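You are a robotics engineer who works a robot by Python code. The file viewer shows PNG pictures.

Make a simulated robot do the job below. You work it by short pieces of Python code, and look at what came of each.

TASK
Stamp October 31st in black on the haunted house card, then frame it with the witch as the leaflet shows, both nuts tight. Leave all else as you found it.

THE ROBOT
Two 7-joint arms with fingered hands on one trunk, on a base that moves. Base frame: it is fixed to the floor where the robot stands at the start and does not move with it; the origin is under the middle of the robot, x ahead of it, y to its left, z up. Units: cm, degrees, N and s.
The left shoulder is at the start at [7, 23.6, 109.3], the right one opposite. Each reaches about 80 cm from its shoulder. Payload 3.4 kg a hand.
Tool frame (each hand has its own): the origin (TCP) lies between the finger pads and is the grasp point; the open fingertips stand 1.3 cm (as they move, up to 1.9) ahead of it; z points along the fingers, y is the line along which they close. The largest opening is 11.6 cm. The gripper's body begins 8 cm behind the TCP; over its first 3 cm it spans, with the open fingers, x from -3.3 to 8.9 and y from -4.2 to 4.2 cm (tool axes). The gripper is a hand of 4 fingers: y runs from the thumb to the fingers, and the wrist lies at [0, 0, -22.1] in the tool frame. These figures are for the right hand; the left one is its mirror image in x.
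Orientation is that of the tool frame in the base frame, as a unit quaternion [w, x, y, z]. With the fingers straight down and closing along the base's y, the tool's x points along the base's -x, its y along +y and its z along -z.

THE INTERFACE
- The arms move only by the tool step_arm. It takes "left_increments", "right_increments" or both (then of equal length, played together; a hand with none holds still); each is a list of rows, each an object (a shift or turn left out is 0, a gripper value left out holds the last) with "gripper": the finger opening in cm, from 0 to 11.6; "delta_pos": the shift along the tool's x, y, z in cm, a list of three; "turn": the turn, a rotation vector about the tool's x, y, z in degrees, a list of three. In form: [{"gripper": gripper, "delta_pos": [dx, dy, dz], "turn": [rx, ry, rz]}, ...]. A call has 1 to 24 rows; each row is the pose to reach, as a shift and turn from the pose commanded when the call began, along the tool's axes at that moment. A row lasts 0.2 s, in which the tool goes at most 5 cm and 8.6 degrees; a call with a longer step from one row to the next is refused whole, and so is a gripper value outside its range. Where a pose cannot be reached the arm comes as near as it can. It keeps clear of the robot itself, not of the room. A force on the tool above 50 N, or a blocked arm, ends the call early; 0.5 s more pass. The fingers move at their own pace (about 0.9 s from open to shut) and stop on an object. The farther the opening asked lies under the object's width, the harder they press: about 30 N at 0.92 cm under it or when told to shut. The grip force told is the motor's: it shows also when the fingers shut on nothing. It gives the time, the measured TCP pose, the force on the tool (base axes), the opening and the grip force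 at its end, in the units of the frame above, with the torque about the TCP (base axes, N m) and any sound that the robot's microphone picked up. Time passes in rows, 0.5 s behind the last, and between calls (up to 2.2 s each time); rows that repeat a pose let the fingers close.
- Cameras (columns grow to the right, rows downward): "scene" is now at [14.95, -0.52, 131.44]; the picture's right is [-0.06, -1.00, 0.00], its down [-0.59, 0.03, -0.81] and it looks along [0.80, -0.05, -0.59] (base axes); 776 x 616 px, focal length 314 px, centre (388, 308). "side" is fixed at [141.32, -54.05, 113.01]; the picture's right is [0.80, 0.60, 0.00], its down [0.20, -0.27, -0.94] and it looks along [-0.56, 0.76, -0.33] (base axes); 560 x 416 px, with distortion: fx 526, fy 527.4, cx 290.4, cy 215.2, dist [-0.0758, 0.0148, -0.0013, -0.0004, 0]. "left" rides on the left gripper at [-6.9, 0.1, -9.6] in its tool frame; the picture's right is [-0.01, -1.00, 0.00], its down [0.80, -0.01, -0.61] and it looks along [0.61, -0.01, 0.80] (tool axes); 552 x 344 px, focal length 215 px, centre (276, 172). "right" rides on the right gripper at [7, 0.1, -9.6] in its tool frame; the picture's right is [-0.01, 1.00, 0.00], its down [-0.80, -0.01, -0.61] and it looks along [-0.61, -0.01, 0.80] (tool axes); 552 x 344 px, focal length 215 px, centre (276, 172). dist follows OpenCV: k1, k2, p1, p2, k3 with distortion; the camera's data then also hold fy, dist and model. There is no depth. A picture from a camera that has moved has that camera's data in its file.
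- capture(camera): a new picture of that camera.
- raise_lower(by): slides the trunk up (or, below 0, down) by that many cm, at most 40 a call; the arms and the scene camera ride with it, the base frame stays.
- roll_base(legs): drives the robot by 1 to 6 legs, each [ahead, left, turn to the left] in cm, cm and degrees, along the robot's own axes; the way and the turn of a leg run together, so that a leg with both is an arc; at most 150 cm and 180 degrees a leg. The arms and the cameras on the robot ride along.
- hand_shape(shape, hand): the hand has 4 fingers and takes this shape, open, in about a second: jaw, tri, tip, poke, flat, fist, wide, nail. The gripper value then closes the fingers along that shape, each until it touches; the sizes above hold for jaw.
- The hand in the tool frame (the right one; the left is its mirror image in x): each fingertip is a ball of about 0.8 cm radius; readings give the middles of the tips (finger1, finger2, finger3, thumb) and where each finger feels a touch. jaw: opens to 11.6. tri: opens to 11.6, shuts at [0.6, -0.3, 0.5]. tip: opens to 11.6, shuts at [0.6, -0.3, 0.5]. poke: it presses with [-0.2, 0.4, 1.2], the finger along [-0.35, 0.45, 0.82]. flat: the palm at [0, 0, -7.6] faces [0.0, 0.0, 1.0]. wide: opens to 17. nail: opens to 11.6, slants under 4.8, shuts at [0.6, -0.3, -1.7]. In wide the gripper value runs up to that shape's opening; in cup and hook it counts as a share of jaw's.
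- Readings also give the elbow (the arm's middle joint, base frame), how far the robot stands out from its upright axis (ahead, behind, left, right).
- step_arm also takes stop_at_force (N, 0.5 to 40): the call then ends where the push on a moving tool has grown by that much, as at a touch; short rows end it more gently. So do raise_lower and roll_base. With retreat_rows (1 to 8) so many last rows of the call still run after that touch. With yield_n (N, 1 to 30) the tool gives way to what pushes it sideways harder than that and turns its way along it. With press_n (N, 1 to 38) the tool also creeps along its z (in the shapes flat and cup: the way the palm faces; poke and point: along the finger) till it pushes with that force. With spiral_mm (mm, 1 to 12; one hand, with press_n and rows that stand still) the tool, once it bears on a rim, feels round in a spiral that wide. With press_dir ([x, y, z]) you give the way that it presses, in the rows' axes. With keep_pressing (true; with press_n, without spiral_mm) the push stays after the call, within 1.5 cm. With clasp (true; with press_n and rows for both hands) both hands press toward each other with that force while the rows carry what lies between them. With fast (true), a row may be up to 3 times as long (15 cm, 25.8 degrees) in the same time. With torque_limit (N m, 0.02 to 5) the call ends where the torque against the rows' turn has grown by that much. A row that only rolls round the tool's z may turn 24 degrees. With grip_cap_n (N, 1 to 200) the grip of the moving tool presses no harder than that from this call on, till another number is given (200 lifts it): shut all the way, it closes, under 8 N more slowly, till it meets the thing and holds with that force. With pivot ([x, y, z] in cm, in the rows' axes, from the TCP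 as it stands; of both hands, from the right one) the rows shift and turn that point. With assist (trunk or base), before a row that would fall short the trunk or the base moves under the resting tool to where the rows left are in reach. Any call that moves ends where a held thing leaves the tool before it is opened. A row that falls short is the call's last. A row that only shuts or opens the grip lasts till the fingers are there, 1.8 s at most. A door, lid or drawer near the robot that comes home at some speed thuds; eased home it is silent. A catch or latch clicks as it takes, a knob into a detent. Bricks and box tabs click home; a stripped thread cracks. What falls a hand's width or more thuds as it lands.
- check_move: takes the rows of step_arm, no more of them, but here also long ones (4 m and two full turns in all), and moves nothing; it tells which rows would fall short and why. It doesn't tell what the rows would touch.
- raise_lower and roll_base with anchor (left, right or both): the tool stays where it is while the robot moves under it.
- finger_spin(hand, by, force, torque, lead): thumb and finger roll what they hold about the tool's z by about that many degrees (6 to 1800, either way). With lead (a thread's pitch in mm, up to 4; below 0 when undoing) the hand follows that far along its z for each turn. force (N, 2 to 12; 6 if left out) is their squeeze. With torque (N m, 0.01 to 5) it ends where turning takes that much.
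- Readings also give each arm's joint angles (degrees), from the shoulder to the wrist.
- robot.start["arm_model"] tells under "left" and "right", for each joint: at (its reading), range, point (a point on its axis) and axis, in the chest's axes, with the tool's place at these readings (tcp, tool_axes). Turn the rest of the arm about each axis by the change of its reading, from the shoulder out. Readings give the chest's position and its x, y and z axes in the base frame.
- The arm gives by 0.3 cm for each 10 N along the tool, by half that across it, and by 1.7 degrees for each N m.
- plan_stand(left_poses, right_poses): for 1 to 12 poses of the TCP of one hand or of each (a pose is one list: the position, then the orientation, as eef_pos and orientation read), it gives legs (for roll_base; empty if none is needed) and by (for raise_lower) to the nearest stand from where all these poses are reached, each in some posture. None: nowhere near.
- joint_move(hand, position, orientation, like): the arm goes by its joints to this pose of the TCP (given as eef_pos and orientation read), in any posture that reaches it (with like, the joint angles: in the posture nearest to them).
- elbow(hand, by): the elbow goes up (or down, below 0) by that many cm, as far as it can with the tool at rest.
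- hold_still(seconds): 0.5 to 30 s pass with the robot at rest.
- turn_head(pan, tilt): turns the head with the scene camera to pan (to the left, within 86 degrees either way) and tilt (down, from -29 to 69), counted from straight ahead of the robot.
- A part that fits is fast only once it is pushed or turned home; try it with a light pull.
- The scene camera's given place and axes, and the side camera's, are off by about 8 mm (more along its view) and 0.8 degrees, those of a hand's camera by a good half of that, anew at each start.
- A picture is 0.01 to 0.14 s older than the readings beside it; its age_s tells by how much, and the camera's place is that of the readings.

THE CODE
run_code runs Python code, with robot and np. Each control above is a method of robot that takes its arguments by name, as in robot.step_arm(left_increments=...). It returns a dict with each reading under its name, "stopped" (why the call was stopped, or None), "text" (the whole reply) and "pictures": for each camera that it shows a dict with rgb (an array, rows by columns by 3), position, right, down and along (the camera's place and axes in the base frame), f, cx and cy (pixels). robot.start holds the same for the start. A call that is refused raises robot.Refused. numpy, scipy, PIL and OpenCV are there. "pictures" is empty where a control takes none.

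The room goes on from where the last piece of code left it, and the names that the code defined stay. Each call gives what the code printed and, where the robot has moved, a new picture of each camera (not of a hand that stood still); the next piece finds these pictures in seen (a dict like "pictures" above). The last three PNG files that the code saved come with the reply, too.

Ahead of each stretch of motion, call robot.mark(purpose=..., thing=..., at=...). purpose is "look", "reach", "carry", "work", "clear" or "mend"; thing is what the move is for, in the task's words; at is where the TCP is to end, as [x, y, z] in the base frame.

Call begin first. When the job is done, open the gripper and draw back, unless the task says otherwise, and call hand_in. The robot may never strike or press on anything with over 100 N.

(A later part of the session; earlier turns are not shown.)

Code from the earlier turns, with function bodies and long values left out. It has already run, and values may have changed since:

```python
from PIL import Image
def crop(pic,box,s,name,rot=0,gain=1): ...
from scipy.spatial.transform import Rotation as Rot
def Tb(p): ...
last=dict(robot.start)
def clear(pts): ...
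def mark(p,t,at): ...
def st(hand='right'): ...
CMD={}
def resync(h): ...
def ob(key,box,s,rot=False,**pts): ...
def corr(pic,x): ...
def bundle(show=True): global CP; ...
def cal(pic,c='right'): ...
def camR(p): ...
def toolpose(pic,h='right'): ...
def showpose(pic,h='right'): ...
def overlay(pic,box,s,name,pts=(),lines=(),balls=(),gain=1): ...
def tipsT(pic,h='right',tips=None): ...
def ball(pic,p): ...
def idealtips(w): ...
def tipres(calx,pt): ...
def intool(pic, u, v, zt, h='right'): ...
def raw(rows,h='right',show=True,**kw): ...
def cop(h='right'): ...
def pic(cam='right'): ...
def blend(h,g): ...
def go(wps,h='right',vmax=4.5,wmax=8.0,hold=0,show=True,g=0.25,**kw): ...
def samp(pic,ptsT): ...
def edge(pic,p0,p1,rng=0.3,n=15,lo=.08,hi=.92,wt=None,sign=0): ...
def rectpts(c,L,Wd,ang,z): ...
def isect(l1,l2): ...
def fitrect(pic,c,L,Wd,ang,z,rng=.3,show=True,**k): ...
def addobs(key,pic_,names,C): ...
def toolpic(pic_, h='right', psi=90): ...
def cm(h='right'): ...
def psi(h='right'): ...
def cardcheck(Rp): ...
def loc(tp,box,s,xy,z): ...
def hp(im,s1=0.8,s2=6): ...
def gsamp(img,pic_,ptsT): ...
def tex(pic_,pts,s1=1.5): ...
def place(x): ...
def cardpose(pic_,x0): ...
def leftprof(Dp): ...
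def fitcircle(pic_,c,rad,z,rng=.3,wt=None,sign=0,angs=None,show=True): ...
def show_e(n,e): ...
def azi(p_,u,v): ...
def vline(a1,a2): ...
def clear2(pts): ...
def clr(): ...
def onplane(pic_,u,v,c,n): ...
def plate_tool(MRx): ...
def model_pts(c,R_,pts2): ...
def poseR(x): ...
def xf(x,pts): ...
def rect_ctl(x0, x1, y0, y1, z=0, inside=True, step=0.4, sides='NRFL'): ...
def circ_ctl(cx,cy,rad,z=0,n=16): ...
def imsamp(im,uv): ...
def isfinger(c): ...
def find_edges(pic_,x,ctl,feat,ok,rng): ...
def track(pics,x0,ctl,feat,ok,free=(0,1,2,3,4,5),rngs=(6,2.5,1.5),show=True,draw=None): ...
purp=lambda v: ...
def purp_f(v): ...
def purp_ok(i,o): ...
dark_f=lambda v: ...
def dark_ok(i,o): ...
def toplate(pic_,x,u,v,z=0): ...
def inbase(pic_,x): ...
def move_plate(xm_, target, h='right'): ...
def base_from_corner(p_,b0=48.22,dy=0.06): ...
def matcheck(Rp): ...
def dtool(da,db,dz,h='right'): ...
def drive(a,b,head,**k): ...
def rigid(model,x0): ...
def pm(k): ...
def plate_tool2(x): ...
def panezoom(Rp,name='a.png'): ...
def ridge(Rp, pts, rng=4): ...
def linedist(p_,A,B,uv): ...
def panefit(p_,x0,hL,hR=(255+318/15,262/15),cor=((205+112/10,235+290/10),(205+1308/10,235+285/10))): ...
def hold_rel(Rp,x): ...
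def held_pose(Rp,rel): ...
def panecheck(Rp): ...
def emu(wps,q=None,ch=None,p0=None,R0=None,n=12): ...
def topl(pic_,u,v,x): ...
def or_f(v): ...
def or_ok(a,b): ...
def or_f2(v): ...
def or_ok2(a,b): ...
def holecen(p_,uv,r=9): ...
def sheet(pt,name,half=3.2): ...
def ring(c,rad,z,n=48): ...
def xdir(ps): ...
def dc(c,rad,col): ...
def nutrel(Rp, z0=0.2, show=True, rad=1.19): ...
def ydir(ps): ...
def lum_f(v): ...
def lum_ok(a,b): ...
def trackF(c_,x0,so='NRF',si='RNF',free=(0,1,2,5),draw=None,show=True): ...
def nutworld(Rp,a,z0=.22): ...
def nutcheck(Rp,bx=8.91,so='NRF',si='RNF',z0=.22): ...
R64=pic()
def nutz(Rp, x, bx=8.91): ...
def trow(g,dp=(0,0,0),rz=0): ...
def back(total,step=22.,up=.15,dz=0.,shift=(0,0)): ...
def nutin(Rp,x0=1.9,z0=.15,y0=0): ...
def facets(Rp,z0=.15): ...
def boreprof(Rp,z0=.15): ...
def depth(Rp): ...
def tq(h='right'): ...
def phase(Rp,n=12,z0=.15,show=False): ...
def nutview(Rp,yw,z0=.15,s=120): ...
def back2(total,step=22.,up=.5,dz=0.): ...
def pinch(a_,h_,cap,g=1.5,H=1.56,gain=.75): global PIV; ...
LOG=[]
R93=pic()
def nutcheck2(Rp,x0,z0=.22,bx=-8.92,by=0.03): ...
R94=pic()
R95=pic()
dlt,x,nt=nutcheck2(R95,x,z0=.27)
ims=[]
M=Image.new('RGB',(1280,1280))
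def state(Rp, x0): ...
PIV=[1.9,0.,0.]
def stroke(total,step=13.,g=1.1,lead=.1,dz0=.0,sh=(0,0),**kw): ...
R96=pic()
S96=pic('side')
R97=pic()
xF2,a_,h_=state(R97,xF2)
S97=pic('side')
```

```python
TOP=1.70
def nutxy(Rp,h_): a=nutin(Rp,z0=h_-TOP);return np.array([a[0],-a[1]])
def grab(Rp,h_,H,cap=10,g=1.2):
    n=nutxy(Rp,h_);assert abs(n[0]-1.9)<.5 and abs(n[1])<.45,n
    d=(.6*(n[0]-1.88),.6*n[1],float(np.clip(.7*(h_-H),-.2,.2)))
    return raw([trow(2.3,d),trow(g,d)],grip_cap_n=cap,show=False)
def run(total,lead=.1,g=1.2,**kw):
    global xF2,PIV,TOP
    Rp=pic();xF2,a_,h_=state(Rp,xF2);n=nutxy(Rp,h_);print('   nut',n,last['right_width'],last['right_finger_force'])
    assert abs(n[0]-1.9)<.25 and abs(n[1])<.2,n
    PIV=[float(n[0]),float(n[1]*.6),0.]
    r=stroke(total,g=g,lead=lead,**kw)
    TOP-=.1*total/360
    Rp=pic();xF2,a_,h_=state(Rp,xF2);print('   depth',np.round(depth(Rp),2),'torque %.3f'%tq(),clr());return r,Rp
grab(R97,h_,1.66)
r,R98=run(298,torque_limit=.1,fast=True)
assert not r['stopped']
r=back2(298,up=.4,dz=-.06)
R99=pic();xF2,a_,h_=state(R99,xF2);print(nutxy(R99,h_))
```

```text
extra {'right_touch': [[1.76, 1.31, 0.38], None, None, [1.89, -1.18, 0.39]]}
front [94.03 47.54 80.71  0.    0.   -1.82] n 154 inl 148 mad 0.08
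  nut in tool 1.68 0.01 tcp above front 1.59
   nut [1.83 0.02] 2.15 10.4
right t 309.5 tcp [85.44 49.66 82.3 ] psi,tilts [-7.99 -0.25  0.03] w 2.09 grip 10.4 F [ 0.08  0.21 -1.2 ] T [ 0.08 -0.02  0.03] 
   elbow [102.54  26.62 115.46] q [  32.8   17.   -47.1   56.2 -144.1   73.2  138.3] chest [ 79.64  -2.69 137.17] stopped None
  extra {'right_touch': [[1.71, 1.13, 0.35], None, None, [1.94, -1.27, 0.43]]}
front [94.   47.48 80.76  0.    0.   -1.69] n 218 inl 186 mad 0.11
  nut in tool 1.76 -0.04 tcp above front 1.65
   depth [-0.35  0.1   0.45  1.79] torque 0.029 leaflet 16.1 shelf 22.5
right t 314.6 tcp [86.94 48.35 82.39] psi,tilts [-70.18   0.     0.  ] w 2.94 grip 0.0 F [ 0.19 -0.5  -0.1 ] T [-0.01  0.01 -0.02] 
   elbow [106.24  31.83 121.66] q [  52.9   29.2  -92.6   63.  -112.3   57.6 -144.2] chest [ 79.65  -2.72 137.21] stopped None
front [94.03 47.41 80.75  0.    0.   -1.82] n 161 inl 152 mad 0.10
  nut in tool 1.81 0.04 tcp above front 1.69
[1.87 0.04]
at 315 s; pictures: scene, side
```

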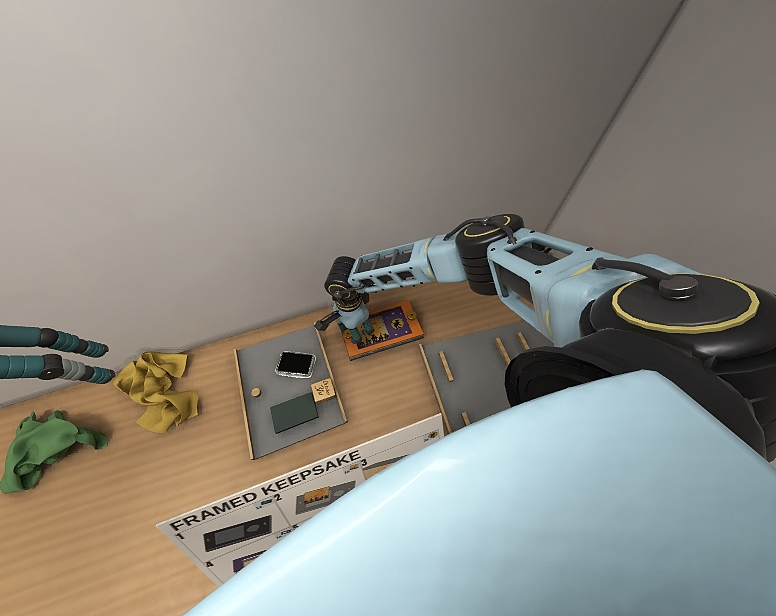

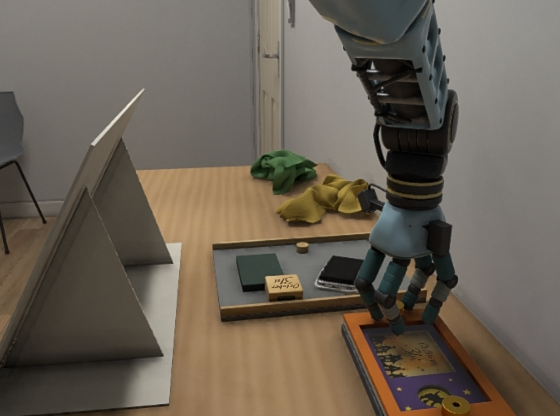

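```python
grab(R99,h_,1.62)
r,R100=run(298,torque_limit=.1,fast=True)
assert not r['stopped']
r=back2(298,up=.42,dz=-.06)
R101=pic();xF2,a_,h_=state(R101,xF2);print(nutxy(R101,h_))
grab(R101,h_,1.6)
r,R102=run(298,lead=.07,torque_limit=.1,fast=True)
S102=pic('side');crop(S102,(350,270,440,340),12,'a.png',gain=1.3)
```

```text
extra {'right_touch': [[2.0, 1.2, 0.46], None, None, [1.7, -1.23, 0.37]]}
front [94.09 47.48 80.73  0.    0.   -1.82] n 149 inl 142 mad 0.10
  nut in tool 1.76 0.02 tcp above front 1.59
   nut [1.88 0.02] 2.18 9.8
right t 321.4 tcp [85.45 49.81 82.21] psi,tilts [-7.99 -0.29  0.14] w 2.08 grip 10.2 F [ 1.26 -2.52 -0.4 ] T [ 0.01 -0.03  0.06] 
   elbow [102.31  26.6  115.53] q [  33.    16.7  -47.    55.5 -144.3   73.   138.3] chest [ 79.66  -2.79 137.15] stopped None
  extra {'right_touch': [[1.86, 1.12, 0.33], None, None, [1.81, -1.19, 0.3]]}
front [93.98 47.48 80.71  0.    0.   -1.75] n 217 inl 188 mad 0.10
  nut in tool 1.86 -0.06 tcp above front 1.58
   depth [-0.33  0.07  0.4   1.88] torque 0.030 leaflet 16.1 shelf 22.4
right t 326.2 tcp [86.82 48.25 82.25] psi,tilts [-69.96  -0.09   0.14] w 3.16 grip 0.0 F [ 0.63 -0.09  0.4 ] T [-0.   -0.01 -0.01] 
   elbow [106.25  31.85 122.02] q [  53.7   28.9  -94.    62.7 -111.3   57.1 -144.2] chest [ 79.65  -2.72 137.15] stopped None
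front [93.99 47.54 80.65  0.    0.   -1.89] n 152 inl 146 mad 0.09
  nut in tool 1.72 0.05 tcp above front 1.57
[1.8  0.05]
  extra {'right_touch': [[1.68, 1.24, 0.43], None, None, [1.93, -1.2, 0.43]]}
front [94.03 47.57 80.8   0.    0.   -1.75] n 155 inl 148 mad 0.08
  nut in tool 1.71 0.01 tcp above front 1.57
   nut [1.79 0.01] 2.09 5.5
right t 333.2 tcp [85.46 49.6  82.29] psi,tilts [-8.1  -0.36 -0.01] w 1.77 grip 4.5 F [ 0.75  1.11 -0.6 ] T [0.   0.   0.02] 
   elbow [102.34  26.85 115.49] q [  33.2   17.2  -48.1   56.  -143.4   72.8  139. ] chest [ 79.64  -2.74 137.19] stopped None
  extra {'right_touch': [[1.77, 1.1, 0.38], None, None, [2.03, -1.31, 0.42]]}
front [93.95 47.5  80.72  0.    0.   -1.69] n 221 inl 189 mad 0.11
  nut in tool 1.77 -0.06 tcp above front 1.62
   depth [-0.36  0.03  0.39  1.8 ] torque 0.010 leaflet 16.3 shelf 22.5
at 333 s; pictures: scene, right, side, a.png
```

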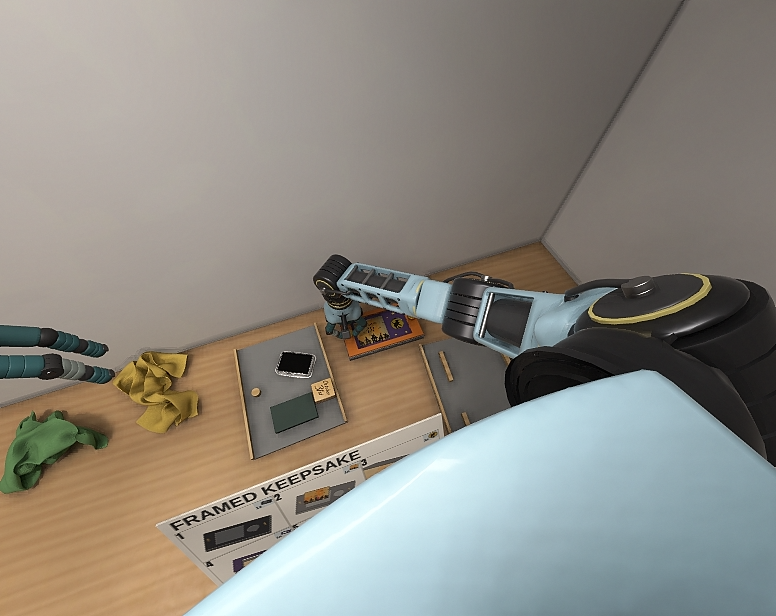

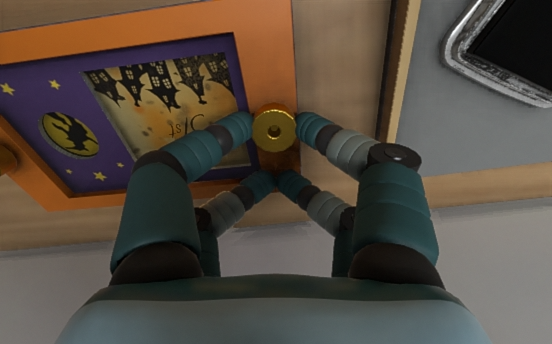

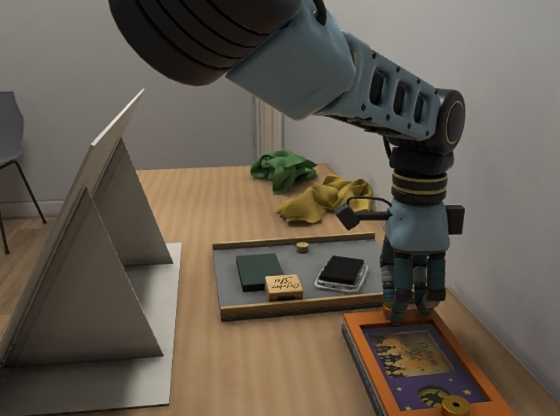

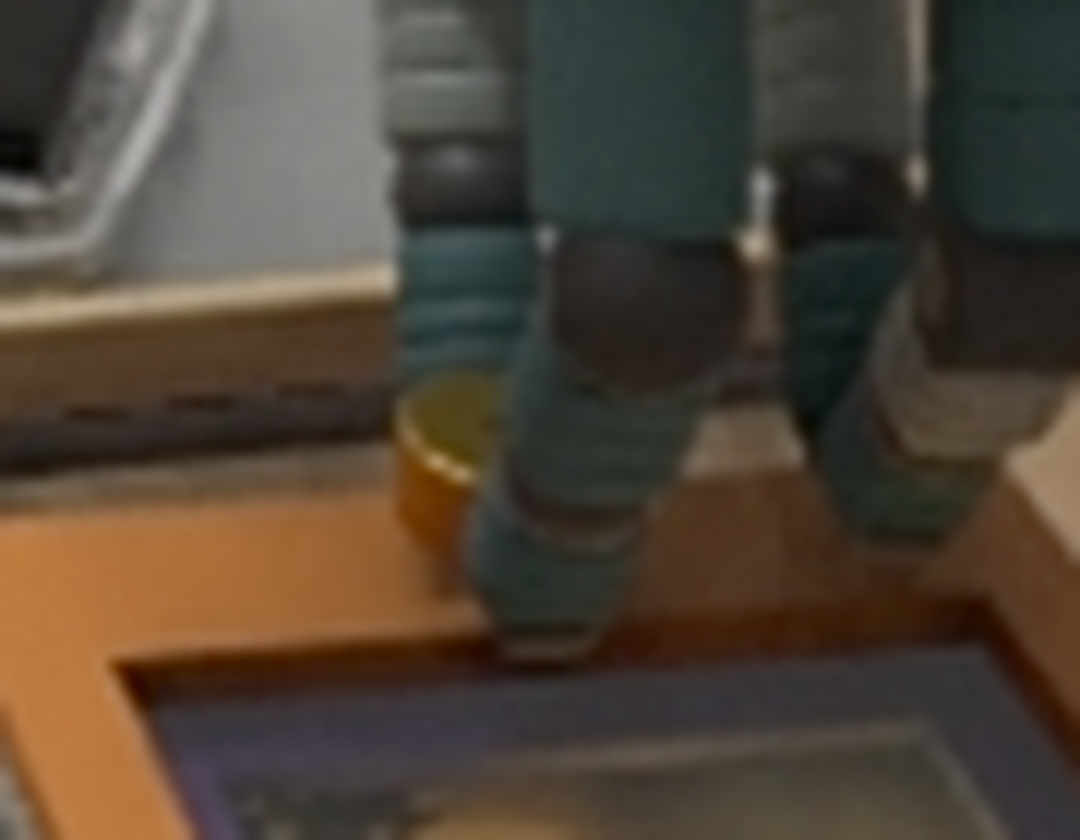

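```python
r=back2(305,up=.42,dz=0.)
R103=pic();xF2,a_,h_=state(R103,xF2);print(nutxy(R103,h_))
n=nutxy(R103,h_);assert abs(n[0]-1.9)<.5 and abs(n[1])<.45
d=(.7*(n[0]-1.87),.7*n[1],float(np.clip(.7*(h_-1.56),-.2,.2)))
r=raw([trow(2.4,d),trow(.5,d),trow(.5,d)],grip_cap_n=20)
r,R104=run(200,lead=.05,g=.5,step=8.4,torque_limit=.15)
```

```text
right t 337.9 tcp [86.76 48.72 82.25] psi,tilts [-63.1   0.    0. ] w 3.15 grip 0.1 F [-0.4   0.72  1.4 ] T [0.   0.03 0.01] 
   elbow [105.52  32.01 122.07] q [  54.1   28.2  -94.8   61.3 -110.2   56.6 -151.9] chest [ 79.64  -2.72 137.19] stopped None
  extra {'right_touch': [[1.64, 2.57, 1.32], None, None, None]}
front [93.94 47.47 81.    0.    0.   -1.94] n 162 inl 158 mad 0.10
  nut in tool 1.73 0.02 tcp above front 1.47
[1.83 0.02]
right t 338.9 tcp [86.71 48.74 82.22] psi,tilts [-63.1   -0.11   0.02] w 2.24 grip 20.4 F [-2.89 -1.6   0.7 ] T [ 0.03 -0.07  0.01] 
   elbow [105.52  32.01 122.07] q [  54.1   28.1  -94.8   61.2 -110.2   56.6 -151.9] chest [ 79.45  -2.75 137.21] stopped None
  extra {'right_mean force': [-2.31, 0.25, 0.23], 'right_touch': [[1.71, 1.22, 0.29], None, None, [1.84, -1.34, 0.33]]}
front [93.99 47.5  80.71  0.    0.   -1.88] n 162 inl 158 mad 0.09
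  nut in tool 1.69 -0.03 tcp above front 1.47
   nut [ 1.79 -0.03] 2.24 20.4
right t 344.4 tcp [83.7  47.55 82.16] psi,tilts [96.64  0.07 -0.14] w 1.94 grip 19.8 F [ 4.36 -0.86 -1.2 ] T [0.02 0.03 0.03] 
   elbow [104.07  28.63 117.68] q [  40.    22.2  -68.2   60.6 -130.8   68.2   45.3] chest [ 79.47  -2.73 137.03] stopped None
  extra {'right_touch': [[1.72, 1.24, 0.37], None, None, [1.67, -1.17, 0.21]]}
front [94.   47.46 80.82  0.    0.   -1.5 ] n 94 inl 91 mad 0.09
  nut in tool 1.44 0.03 tcp above front 1.50
   depth [-0.36  0.02  0.38  1.47] torque 0.055 leaflet 18.5 shelf 22.6
at 344 s; pictures: scene, right, side
```

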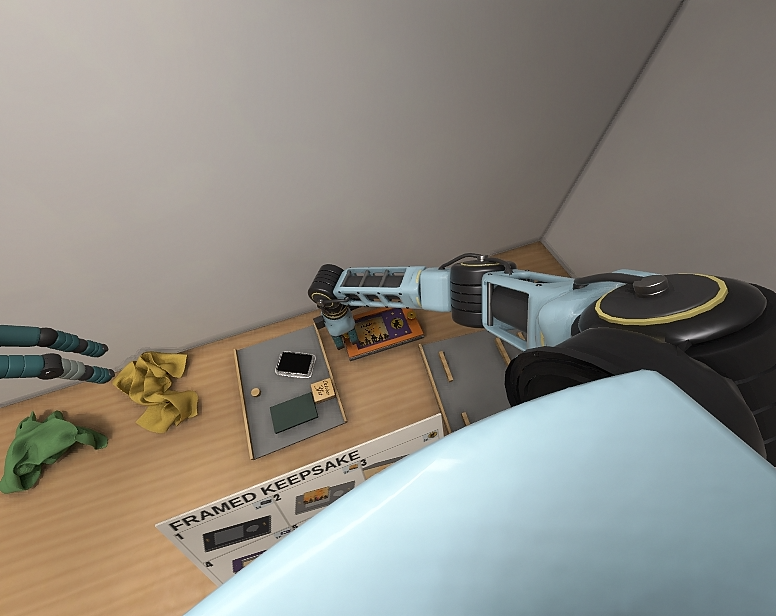

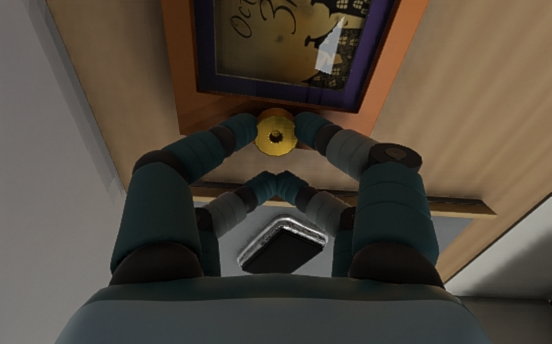

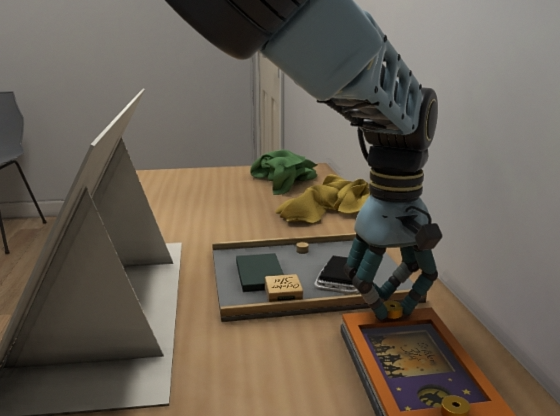

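```python
PIV=[1.5,0.03,0.]
total=100;n_=5;ts=-np.arange(1,n_+1)/n_*total
sh=Rot.from_euler('z',-total,degrees=True).as_matrix()@np.array([-.33,0,0])
rows=[trow(3.3,(0,0,-.1)),trow(3.4,(0,0,-.42),-2)]+[trow(3.4,(sh[0]*(i+1)/n_,sh[1]*(i+1)/n_,-.42),t) for i,t in enumerate(ts)]+[trow(3.0,(sh[0],sh[1],-.08),-total)]
r=raw(rows,pivot=PIV,fast=True,grip_cap_n=200)
R105=pic();xF2,a_,h_=state(R105,xF2);print(TOP,nutxy(R105,h_),np.round(depth(R105),2))
crop(R105,(206,70,346,200),8,'a.png',gain=1.4)
```

```text
right t 347.7 tcp [85.34 46.17 82.42] psi,tilts [-162.99    0.41   -0.01] w 2.82 grip 0.1 F [ 0.2  -0.22  0.2 ] T [ 0.03 -0.03 -0.03] 
   elbow [106.14  30.36 119.99] q [  46.9   29.2  -84.3   68.1 -121.4   62.5  -47.6] chest [ 79.47  -2.68 137.03] stopped None
front [94.02 47.39 80.69  0.    0.   -1.45] n 228 inl 223 mad 0.10
  nut in tool 1.62 0.29 tcp above front 1.68
1.3961111111111109 [1.57 0.29] [-0.34  0.03  0.37  1.64]
at 348 s; pictures: scene, right, side, a.png
```

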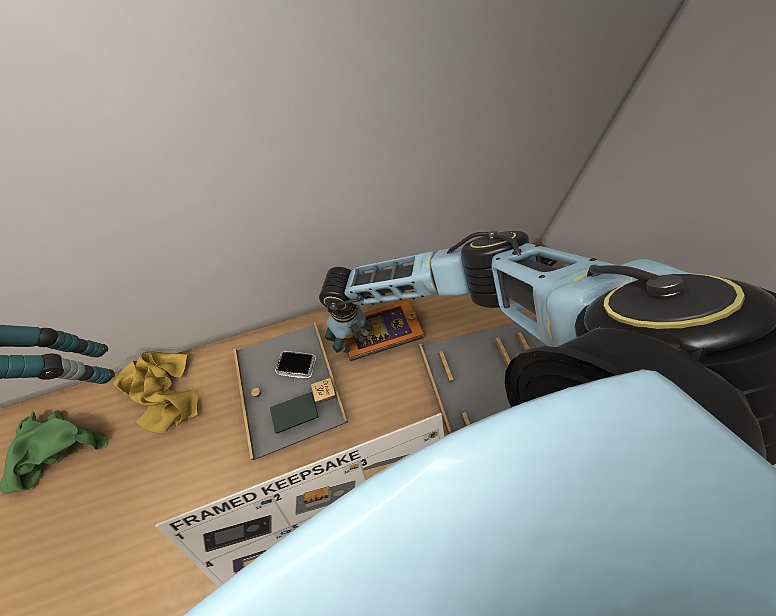

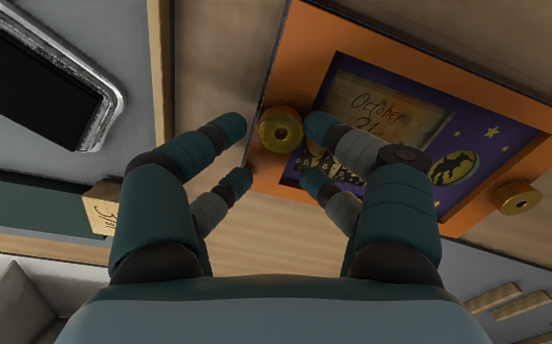

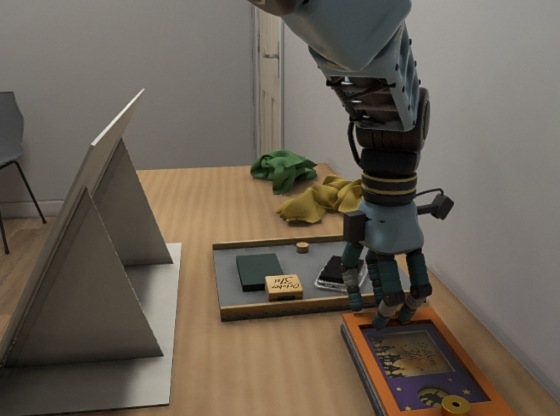

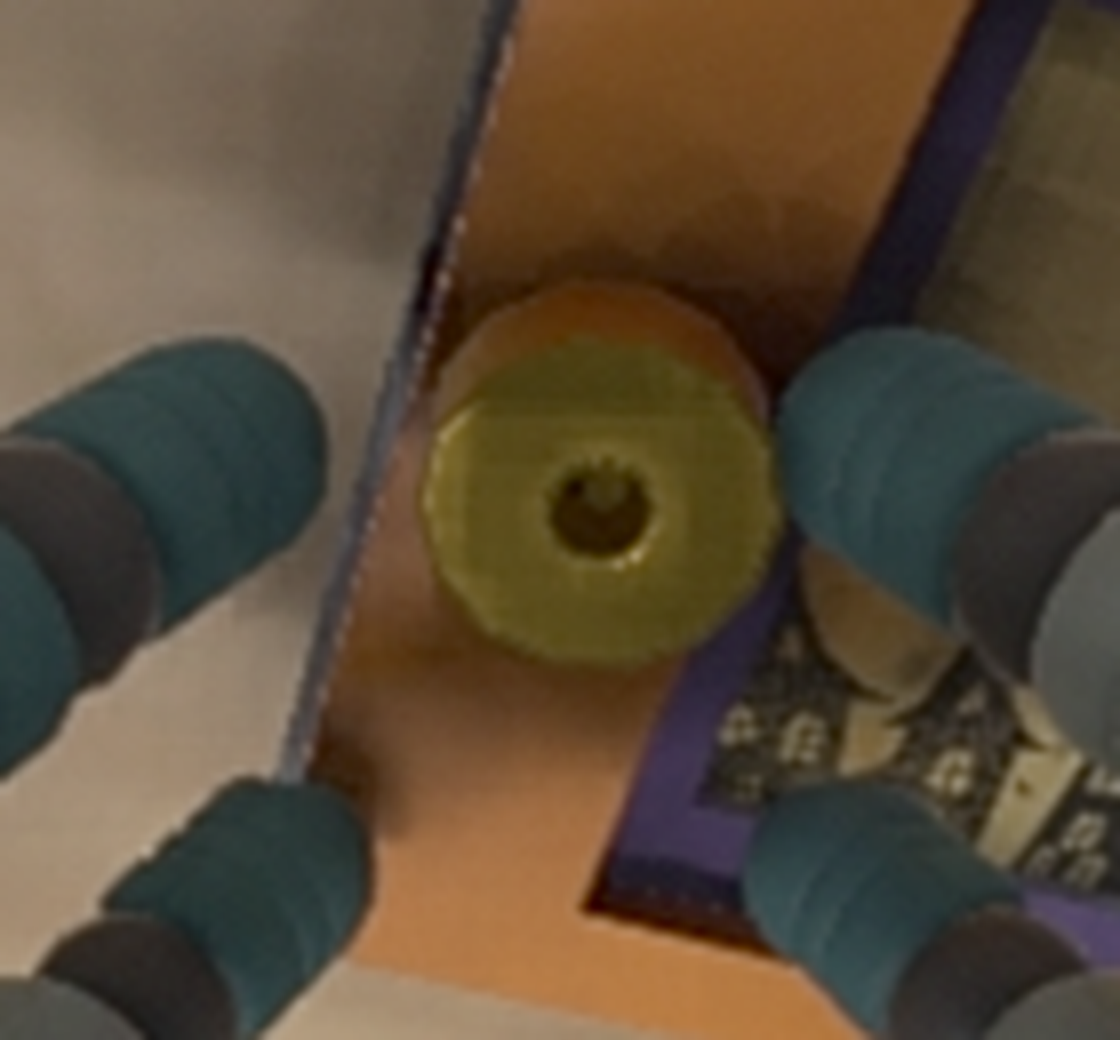

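```python
d=(-.28,.26,.1)
r=raw([trow(3.0,d)],show=False)
R106=pic();xF2,a_,h_=state(R106,xF2);n=nutxy(R106,h_);print(n)
assert abs(n[0]-1.88)<.3 and abs(n[1])<.3
d=(.6*(n[0]-1.88),.6*n[1],float(np.clip(.7*(h_-1.54),-.15,.15)))
r=raw([trow(2.4,d),trow(.5,d),trow(.5,d)],grip_cap_n=20)
R107=pic();xF2,a_,h_=state(R107,xF2);n=nutxy(R107,h_);print(n)
```

```text
front [93.95 47.48 80.75  0.    0.   -1.52] n 218 inl 212 mad 0.10
  nut in tool 1.9 0.04 tcp above front 1.53
[1.93 0.04]
right t 349.6 tcp [85.78 45.85 82.34] psi,tilts [-163.09    0.45    0.15] w 2.11 grip 20.1 F [ 0.04 -0.78 -0.2 ] T [-0.02 -0.03  0.04] 
   elbow [106.71  30.25 119.95] q [  46.6   29.9  -84.4   68.8 -121.5   62.3  -47.4] chest [ 79.46  -2.68 137.03] stopped None
  extra {'right_mean force': [-0.44, -0.02, 0.13], 'right_touch': [[1.76, 1.2, 0.32], None, None, [1.93, -1.25, 0.22]]}
front [93.94 47.49 80.77  0.    0.   -1.5 ] n 197 inl 191 mad 0.10
  nut in tool 1.87 -0.0 tcp above front 1.48
[ 1.92 -0.01]
at 350 s; pictures: scene, right, side
```

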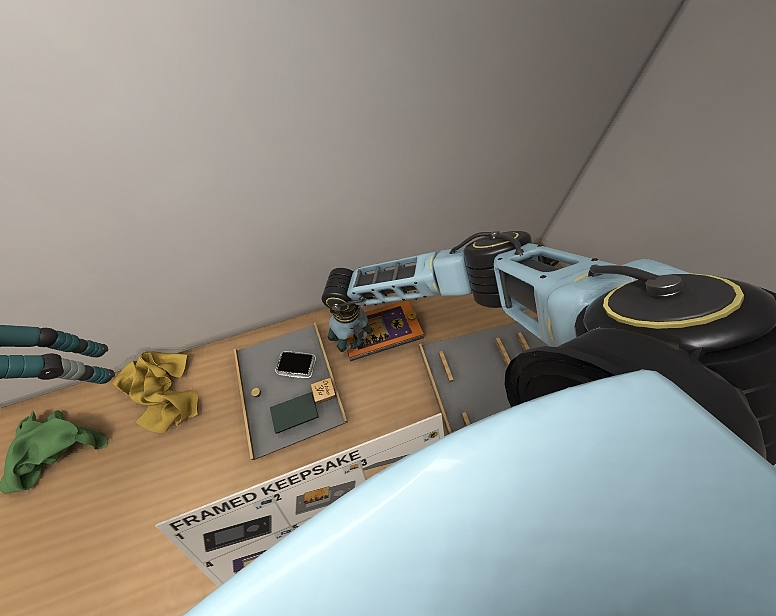

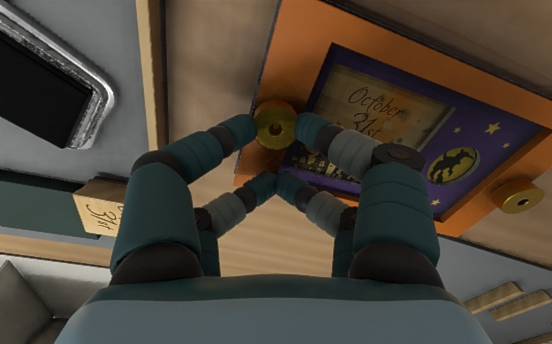

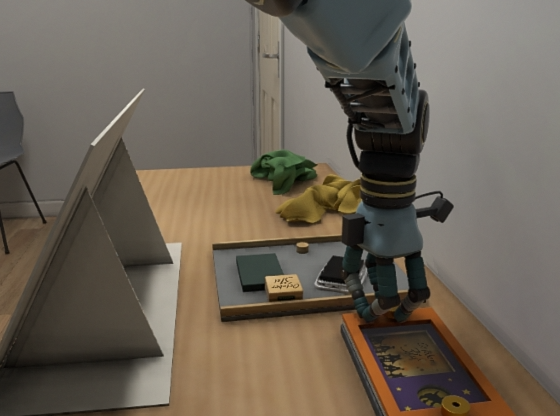

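```python
PIV=[1.9,-.01,0.]
r=stroke(100,g=.5,lead=0,step=8.4,torque_limit=.15)
R108=pic();xF2,a_,h_=state(R108,xF2);n=nutxy(R108,h_);print(n,np.round(depth(R108),2),'torque %.3f'%tq(),clr())
```

```text
right t 352.5 tcp [83.36 47.54 82.24] psi,tilts [97.25  0.25  0.04] w 2.04 grip 20.4 F [-1.35  1.75 -0.7 ] T [-0.01  0.04  0.06] 
   elbow [103.75  28.97 117.87] q [  40.7   22.2  -69.6   60.6 -129.7   67.6   45.4] chest [ 79.56  -2.64 137.07] stopped None
  extra {'right_touch': [[1.78, 1.17, 0.29], None, None, [1.89, -1.26, 0.35]]}
front [94.05 47.37 80.75  0.    0.   -1.56] n 94 inl 91 mad 0.10
  nut in tool 1.88 0.01 tcp above front 1.51
[1.92 0.01] [-0.37 -0.01  0.36  1.91] torque 0.024 leaflet 18.8 shelf 22.6
at 353 s; pictures: scene, right, side
```

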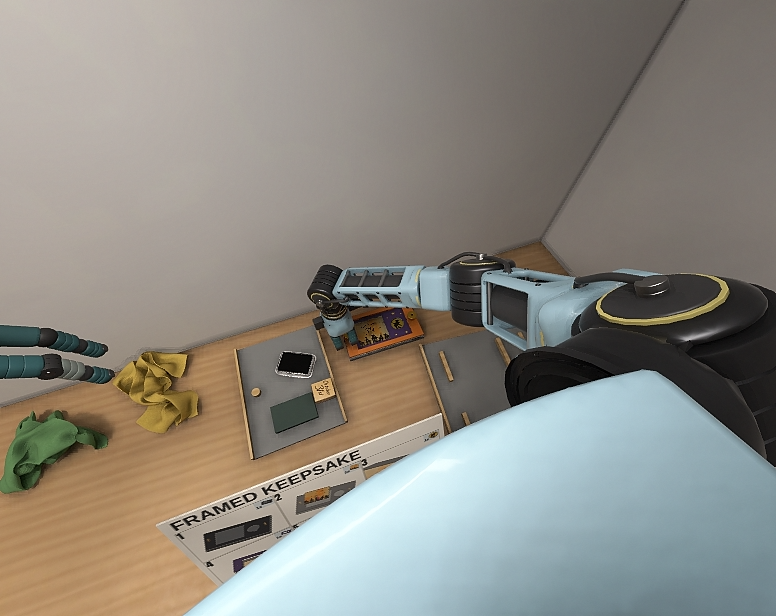

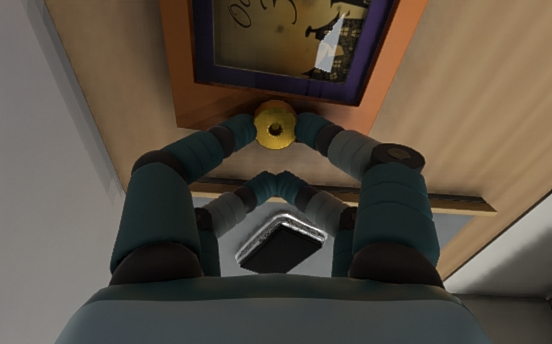

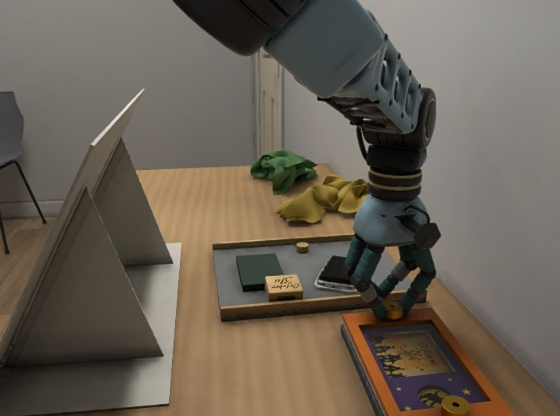

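```python
PIV=[1.9,0,0.]
r=stroke(105,g=.5,lead=0,step=6,torque_limit=.18,grip_cap_n=23)
R109=pic();xF2,a_,h_=state(R109,xF2);n=nutxy(R109,h_);print(n,np.round(depth(R109),2),'torque %.3f'%tq(),clr())
```

```text
right t 357.6 tcp [85.56 49.55 82.22] psi,tilts [-7.99 -0.11 -0.04] w 0.62 grip 11.9 F [0.74 2.88 1.1 ] T [-0.01 -0.01  0.03] 
   elbow [103.17  27.42 116.13] q [  33.9   18.5  -50.3   56.5 -141.1   72.1  139.5] chest [ 79.63  -2.68 137.05] stopped None
front [94.28 46.54 80.81  0.    0.    3.5 ] n 157 inl 138 mad 0.10
  nut in tool 3.67 -0.21 tcp above front 1.58
[ 3.67 -0.21] [-0.34 -0.07  0.26  3.68] torque 0.024 leaflet 16.7 shelf 22.5
at 358 s; pictures: scene, right, side
```

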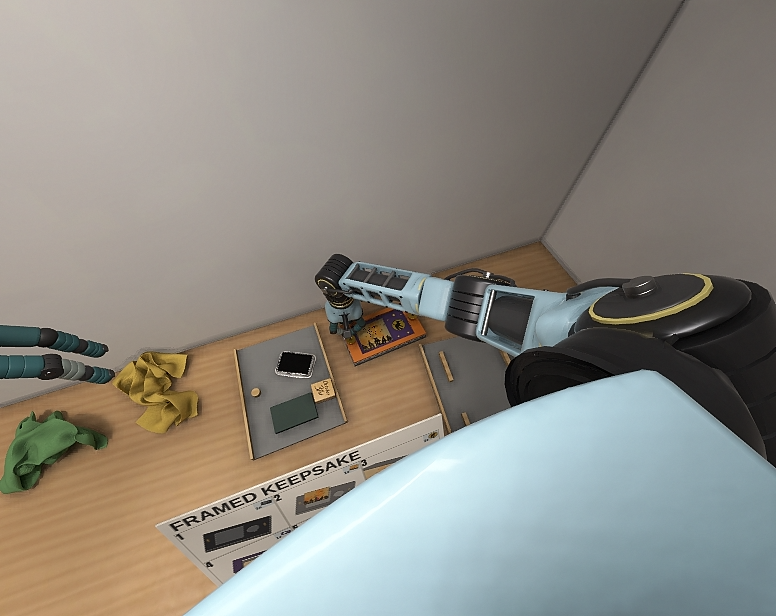

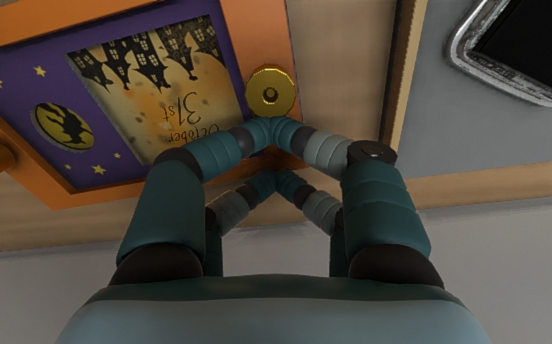

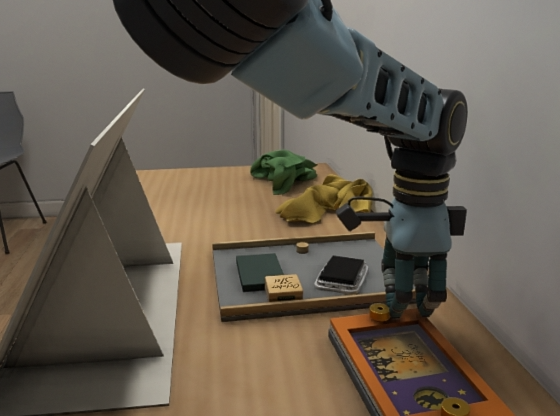

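```python
mark('mend','brass nut 2',xf(xF2,[-8.92,0,1.55])-1.85*xdir(97))
PIV=[3.67,-.21,0.]
total=105;n_=6;ts=-np.arange(1,n_+1)/n_*total
sh=Rot.from_euler('z',-total,degrees=True).as_matrix()@np.array([3.67-1.86,-.21,0])
rows=[trow(2.0,(0,0,-.15)),trow(3.4,(0,0,-.42)),trow(3.5,(0,0,-.42),-2)]+[trow(3.5,(sh[0]*(i+1)/n_,sh[1]*(i+1)/n_,-.42),t) for i,t in enumerate(ts)]+[trow(3.2,(sh[0],sh[1],-.05),-total)]
# the shift is taken along the turning hand's own x, so that the nut enters between the tips
rows=rows[:3]
for i,t in enumerate(ts):
    k=min(1,(i+1)/4);s_=Rot.from_euler('z',t,degrees=True).as_matrix()@np.array([(3.67-1.86)*k,-.21*k,0]);rows.append(trow(3.5,(s_[0],s_[1],-.42),t))
rows.append(trow(3.2,(sh[0],sh[1],-.05),-total))
r=raw(rows,pivot=PIV,fast=True,grip_cap_n=200)
R110=pic();xF2,a_,h_=state(R110,xF2);TOP=1.37;n=nutxy(R110,h_);print(n,np.round(depth(R110),2))
```

```text
right t 360.3 tcp [83.32 45.51 82.36] psi,tilts [97.11  0.04 -0.25] w 3.01 grip 0.1 F [0.29 0.27 0.3 ] T [ 0.01 -0.02  0.  ] 
   elbow [105.2   28.19 117.52] q [  39.3   24.9  -71.1   66.9 -131.    68.2   49.8] chest [ 79.63  -2.7  137.07] stopped None
front [94.3  46.45 80.75  0.    0.    3.7 ] n 98 inl 97 mad 0.10
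  nut in tool 2.1 -0.08 tcp above front 1.64
[ 2.07 -0.08] [-0.37 -0.02  0.35  2.12]
at 360 s; pictures: scene, right, side
```

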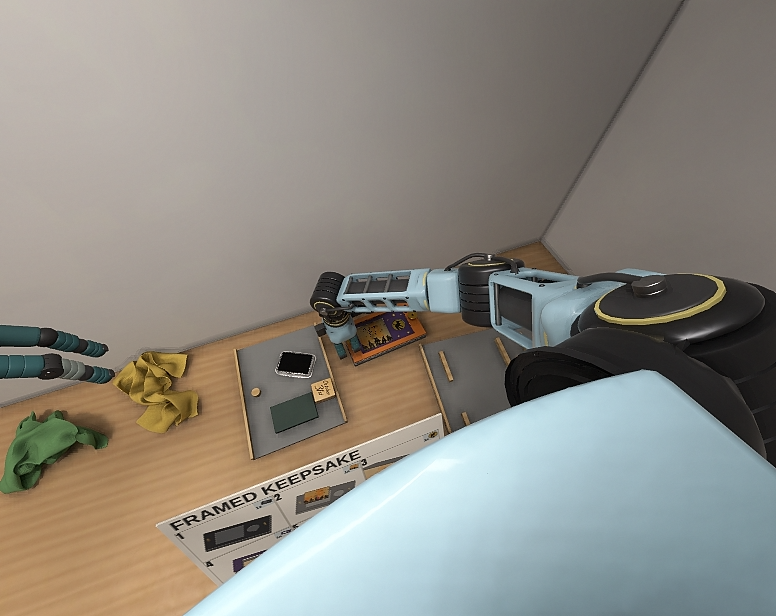

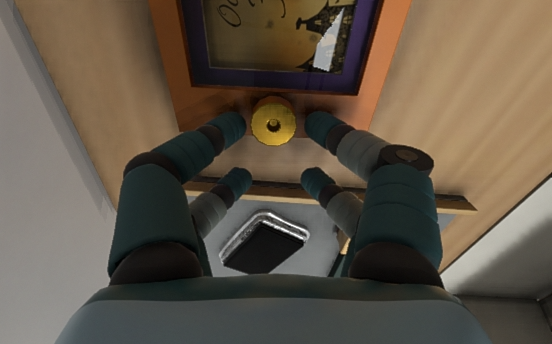

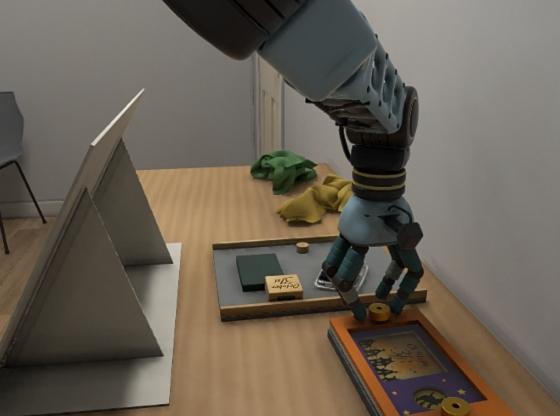

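```python
r=raw([trow(3.0,(.2,-.06,.11))],show=False)
R111=pic();xF2,a_,h_=state(R111,xF2);n=nutxy(R111,h_);print(n)
assert abs(n[0]-1.86)<.25 and abs(n[1])<.3
d=(.6*(n[0]-1.85),.6*n[1],float(np.clip(.7*(h_-1.51),-.15,.15)))
r=raw([trow(2.4,d),trow(.5,d),trow(.5,d)],grip_cap_n=22)
mark('work','brass nut 2',Tb(last['right_eef_pos']))
def tighten(nmax,step=12.,stop=.28):
    global xF2,PIV,LOG
    Rk=pic();xF2,a_,h_=state(Rk,xF2);LOG=[Rk];yaws=[xF2[5]]
    for k in range(nmax):
        a_=nutin(Rk)
        if abs(a_[0]-1.85)>.22 or abs(a_[1])>.2: print('off centre',a_);break
        PIV=[float(a_[0]),float(-a_[1]*.6),0.];dx=float(np.clip(.7*(a_[0]-1.84),-.12,.12))
        m=int(np.ceil(step/4));r=raw([trow(.5,(dx*(i+1)/m,0,0),step*(i+1)/m) for i in range(m)],pivot=PIV,torque_limit=.3,show=False)
        Rk=pic();xF2,a_,h_=state(Rk,xF2);LOG.append(Rk);yaws.append(xF2[5])
        T_=tq();print('   >> torque about nut %.3f'%T_,last['right_wrist_force'],last['right_width'],last['right_finger_force'],'j7',last['right_joint angles'][6],r['stopped'])
        if T_>stop or r['stopped'] or abs(yaws[-1]-yaws[0])>2.5 or last['right_joint angles'][6]>135: break
    M=Image.new('RGB',(1368,456*((len(LOG)+2)//3)))
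    for i,R_ in enumerate(LOG): M.paste(nutview(R_,yaws[i]),(456*(i%3),456*(i//3)))
    M.save('a.png');st()
tighten(7)
```

```text
front [94.22 46.51 80.75  0.    0.    3.61] n 98 inl 95 mad 0.09
  nut in tool 2.0 0.05 tcp above front 1.57
[2.   0.05]
right t 362.0 tcp [83.57 45.75 82.28] psi,tilts [97.11 -0.04 -0.11] w 2.06 grip 21.6 F [-1.71 -0.22 -0.3 ] T [-0.01  0.04  0.04] 
   elbow [105.35  28.21 117.69] q [  39.2   25.   -71.    66.6 -130.8   67.9   49.4] chest [ 79.6   -2.68 137.07] stopped None
  extra {'right_mean force': [-1.68, 0.82, 0.09], 'right_touch': [[1.8, 1.04, 0.38], None, None, [1.83, -1.18, 0.28]]}
front [94.19 46.51 80.72  0.    0.    3.63] n 94 inl 92 mad 0.10
  nut in tool 1.83 -0.01 tcp above front 1.52
  extra {'right_touch': [[1.72, 1.26, 0.36], None, None, [1.77, -1.16, 0.38]]}
front [94.21 46.54 80.87  0.    0.    3.79] n 99 inl 95 mad 0.11
  nut in tool 1.77 -0.02 tcp above front 1.52
   >> torque about nut 0.320 [-0.7, 0.0, 1.4] 1.92 21.5 j7 59.2 None
right t 363.1 tcp [83.72 46.13 82.14] psi,tilts [85.71  0.06 -0.15] w 1.92 grip 21.5 F [-0.51 -0.48  1.4 ] T [0.01 0.01 0.31] 
   elbow [104.99  28.43 117.42] q [  38.6   24.1  -69.1   65.2 -131.6   68.5   59.2] chest [ 79.6   -2.72 137.07] stopped None
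at 363 s; pictures: scene, right, side, a.png
```

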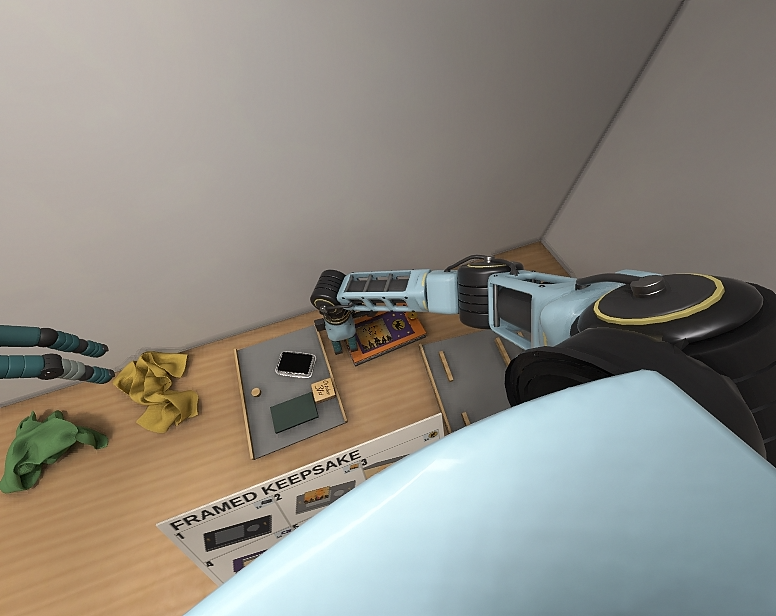

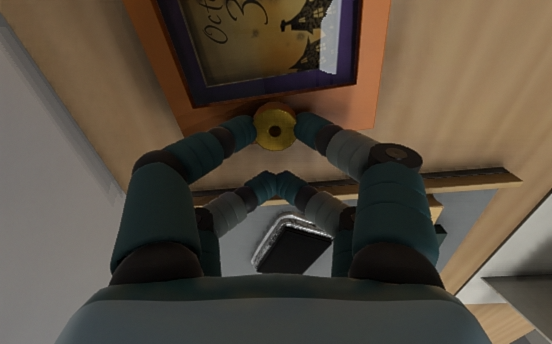

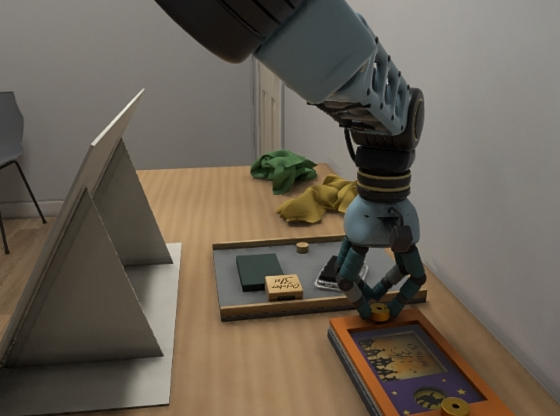

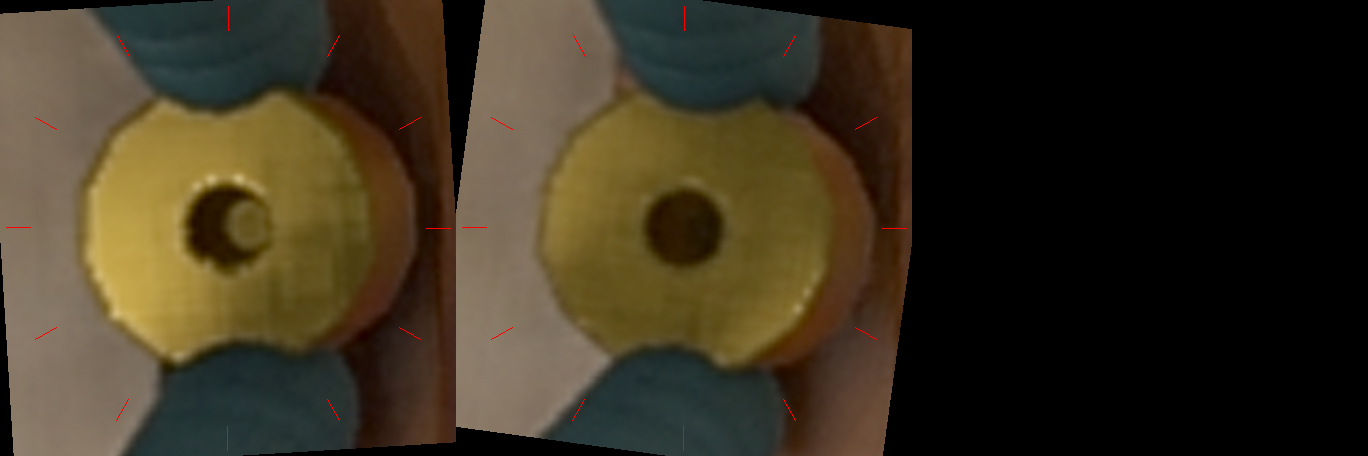

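```python
mark('clear','brass nut 2',(104,40,100))
r=raw([trow(3.4,(0,0,-.05))],grip_cap_n=200,show=False)
resync('right');CMD['right'][2]=3.4;p0=cm()
r=go([(p0+[0,0,2.2],86,3.6,2.2),(p0+[3,-.5,6.5],88,6.0),((98,44,94),90,10),((104,42,98),90,11.6)],vmax=4)
print(clr())
R112=pic();S112=pic('side');V112=pic('scene')
xF2=trackF(cal(R112),xF2,so='NFL',si='NRFL',free=range(6))
crop(R112,(130,40,400,280),5,'a.png',gain=1.4)
crop(S112,(310,270,530,416),6,'b.png',gain=1.3)
crop(V112,(200,270,470,470),5,'c.png',gain=1.1)
```

```text
right t 366.6 tcp [103.92  41.92  97.97] psi,tilts [89.57  0.13  0.32] w 11.62 grip 0.1 F [-0.27  0.29 -0.3 ] T [-0.01 -0.02  0.01] 
   elbow [124.62  21.42 130.45] q [  29.9   76.5  -55.8  113.6 -111.6   72.2   51.3] chest [ 79.65  -2.8  137.07] stopped None
leaflet 29.6 shelf 18.3
front [94.27 46.69 80.72 -0.08  0.17  3.62] n 381 inl 374 mad 0.10
at 367 s; pictures: scene, right, side, a.png, b.png, c.png
```

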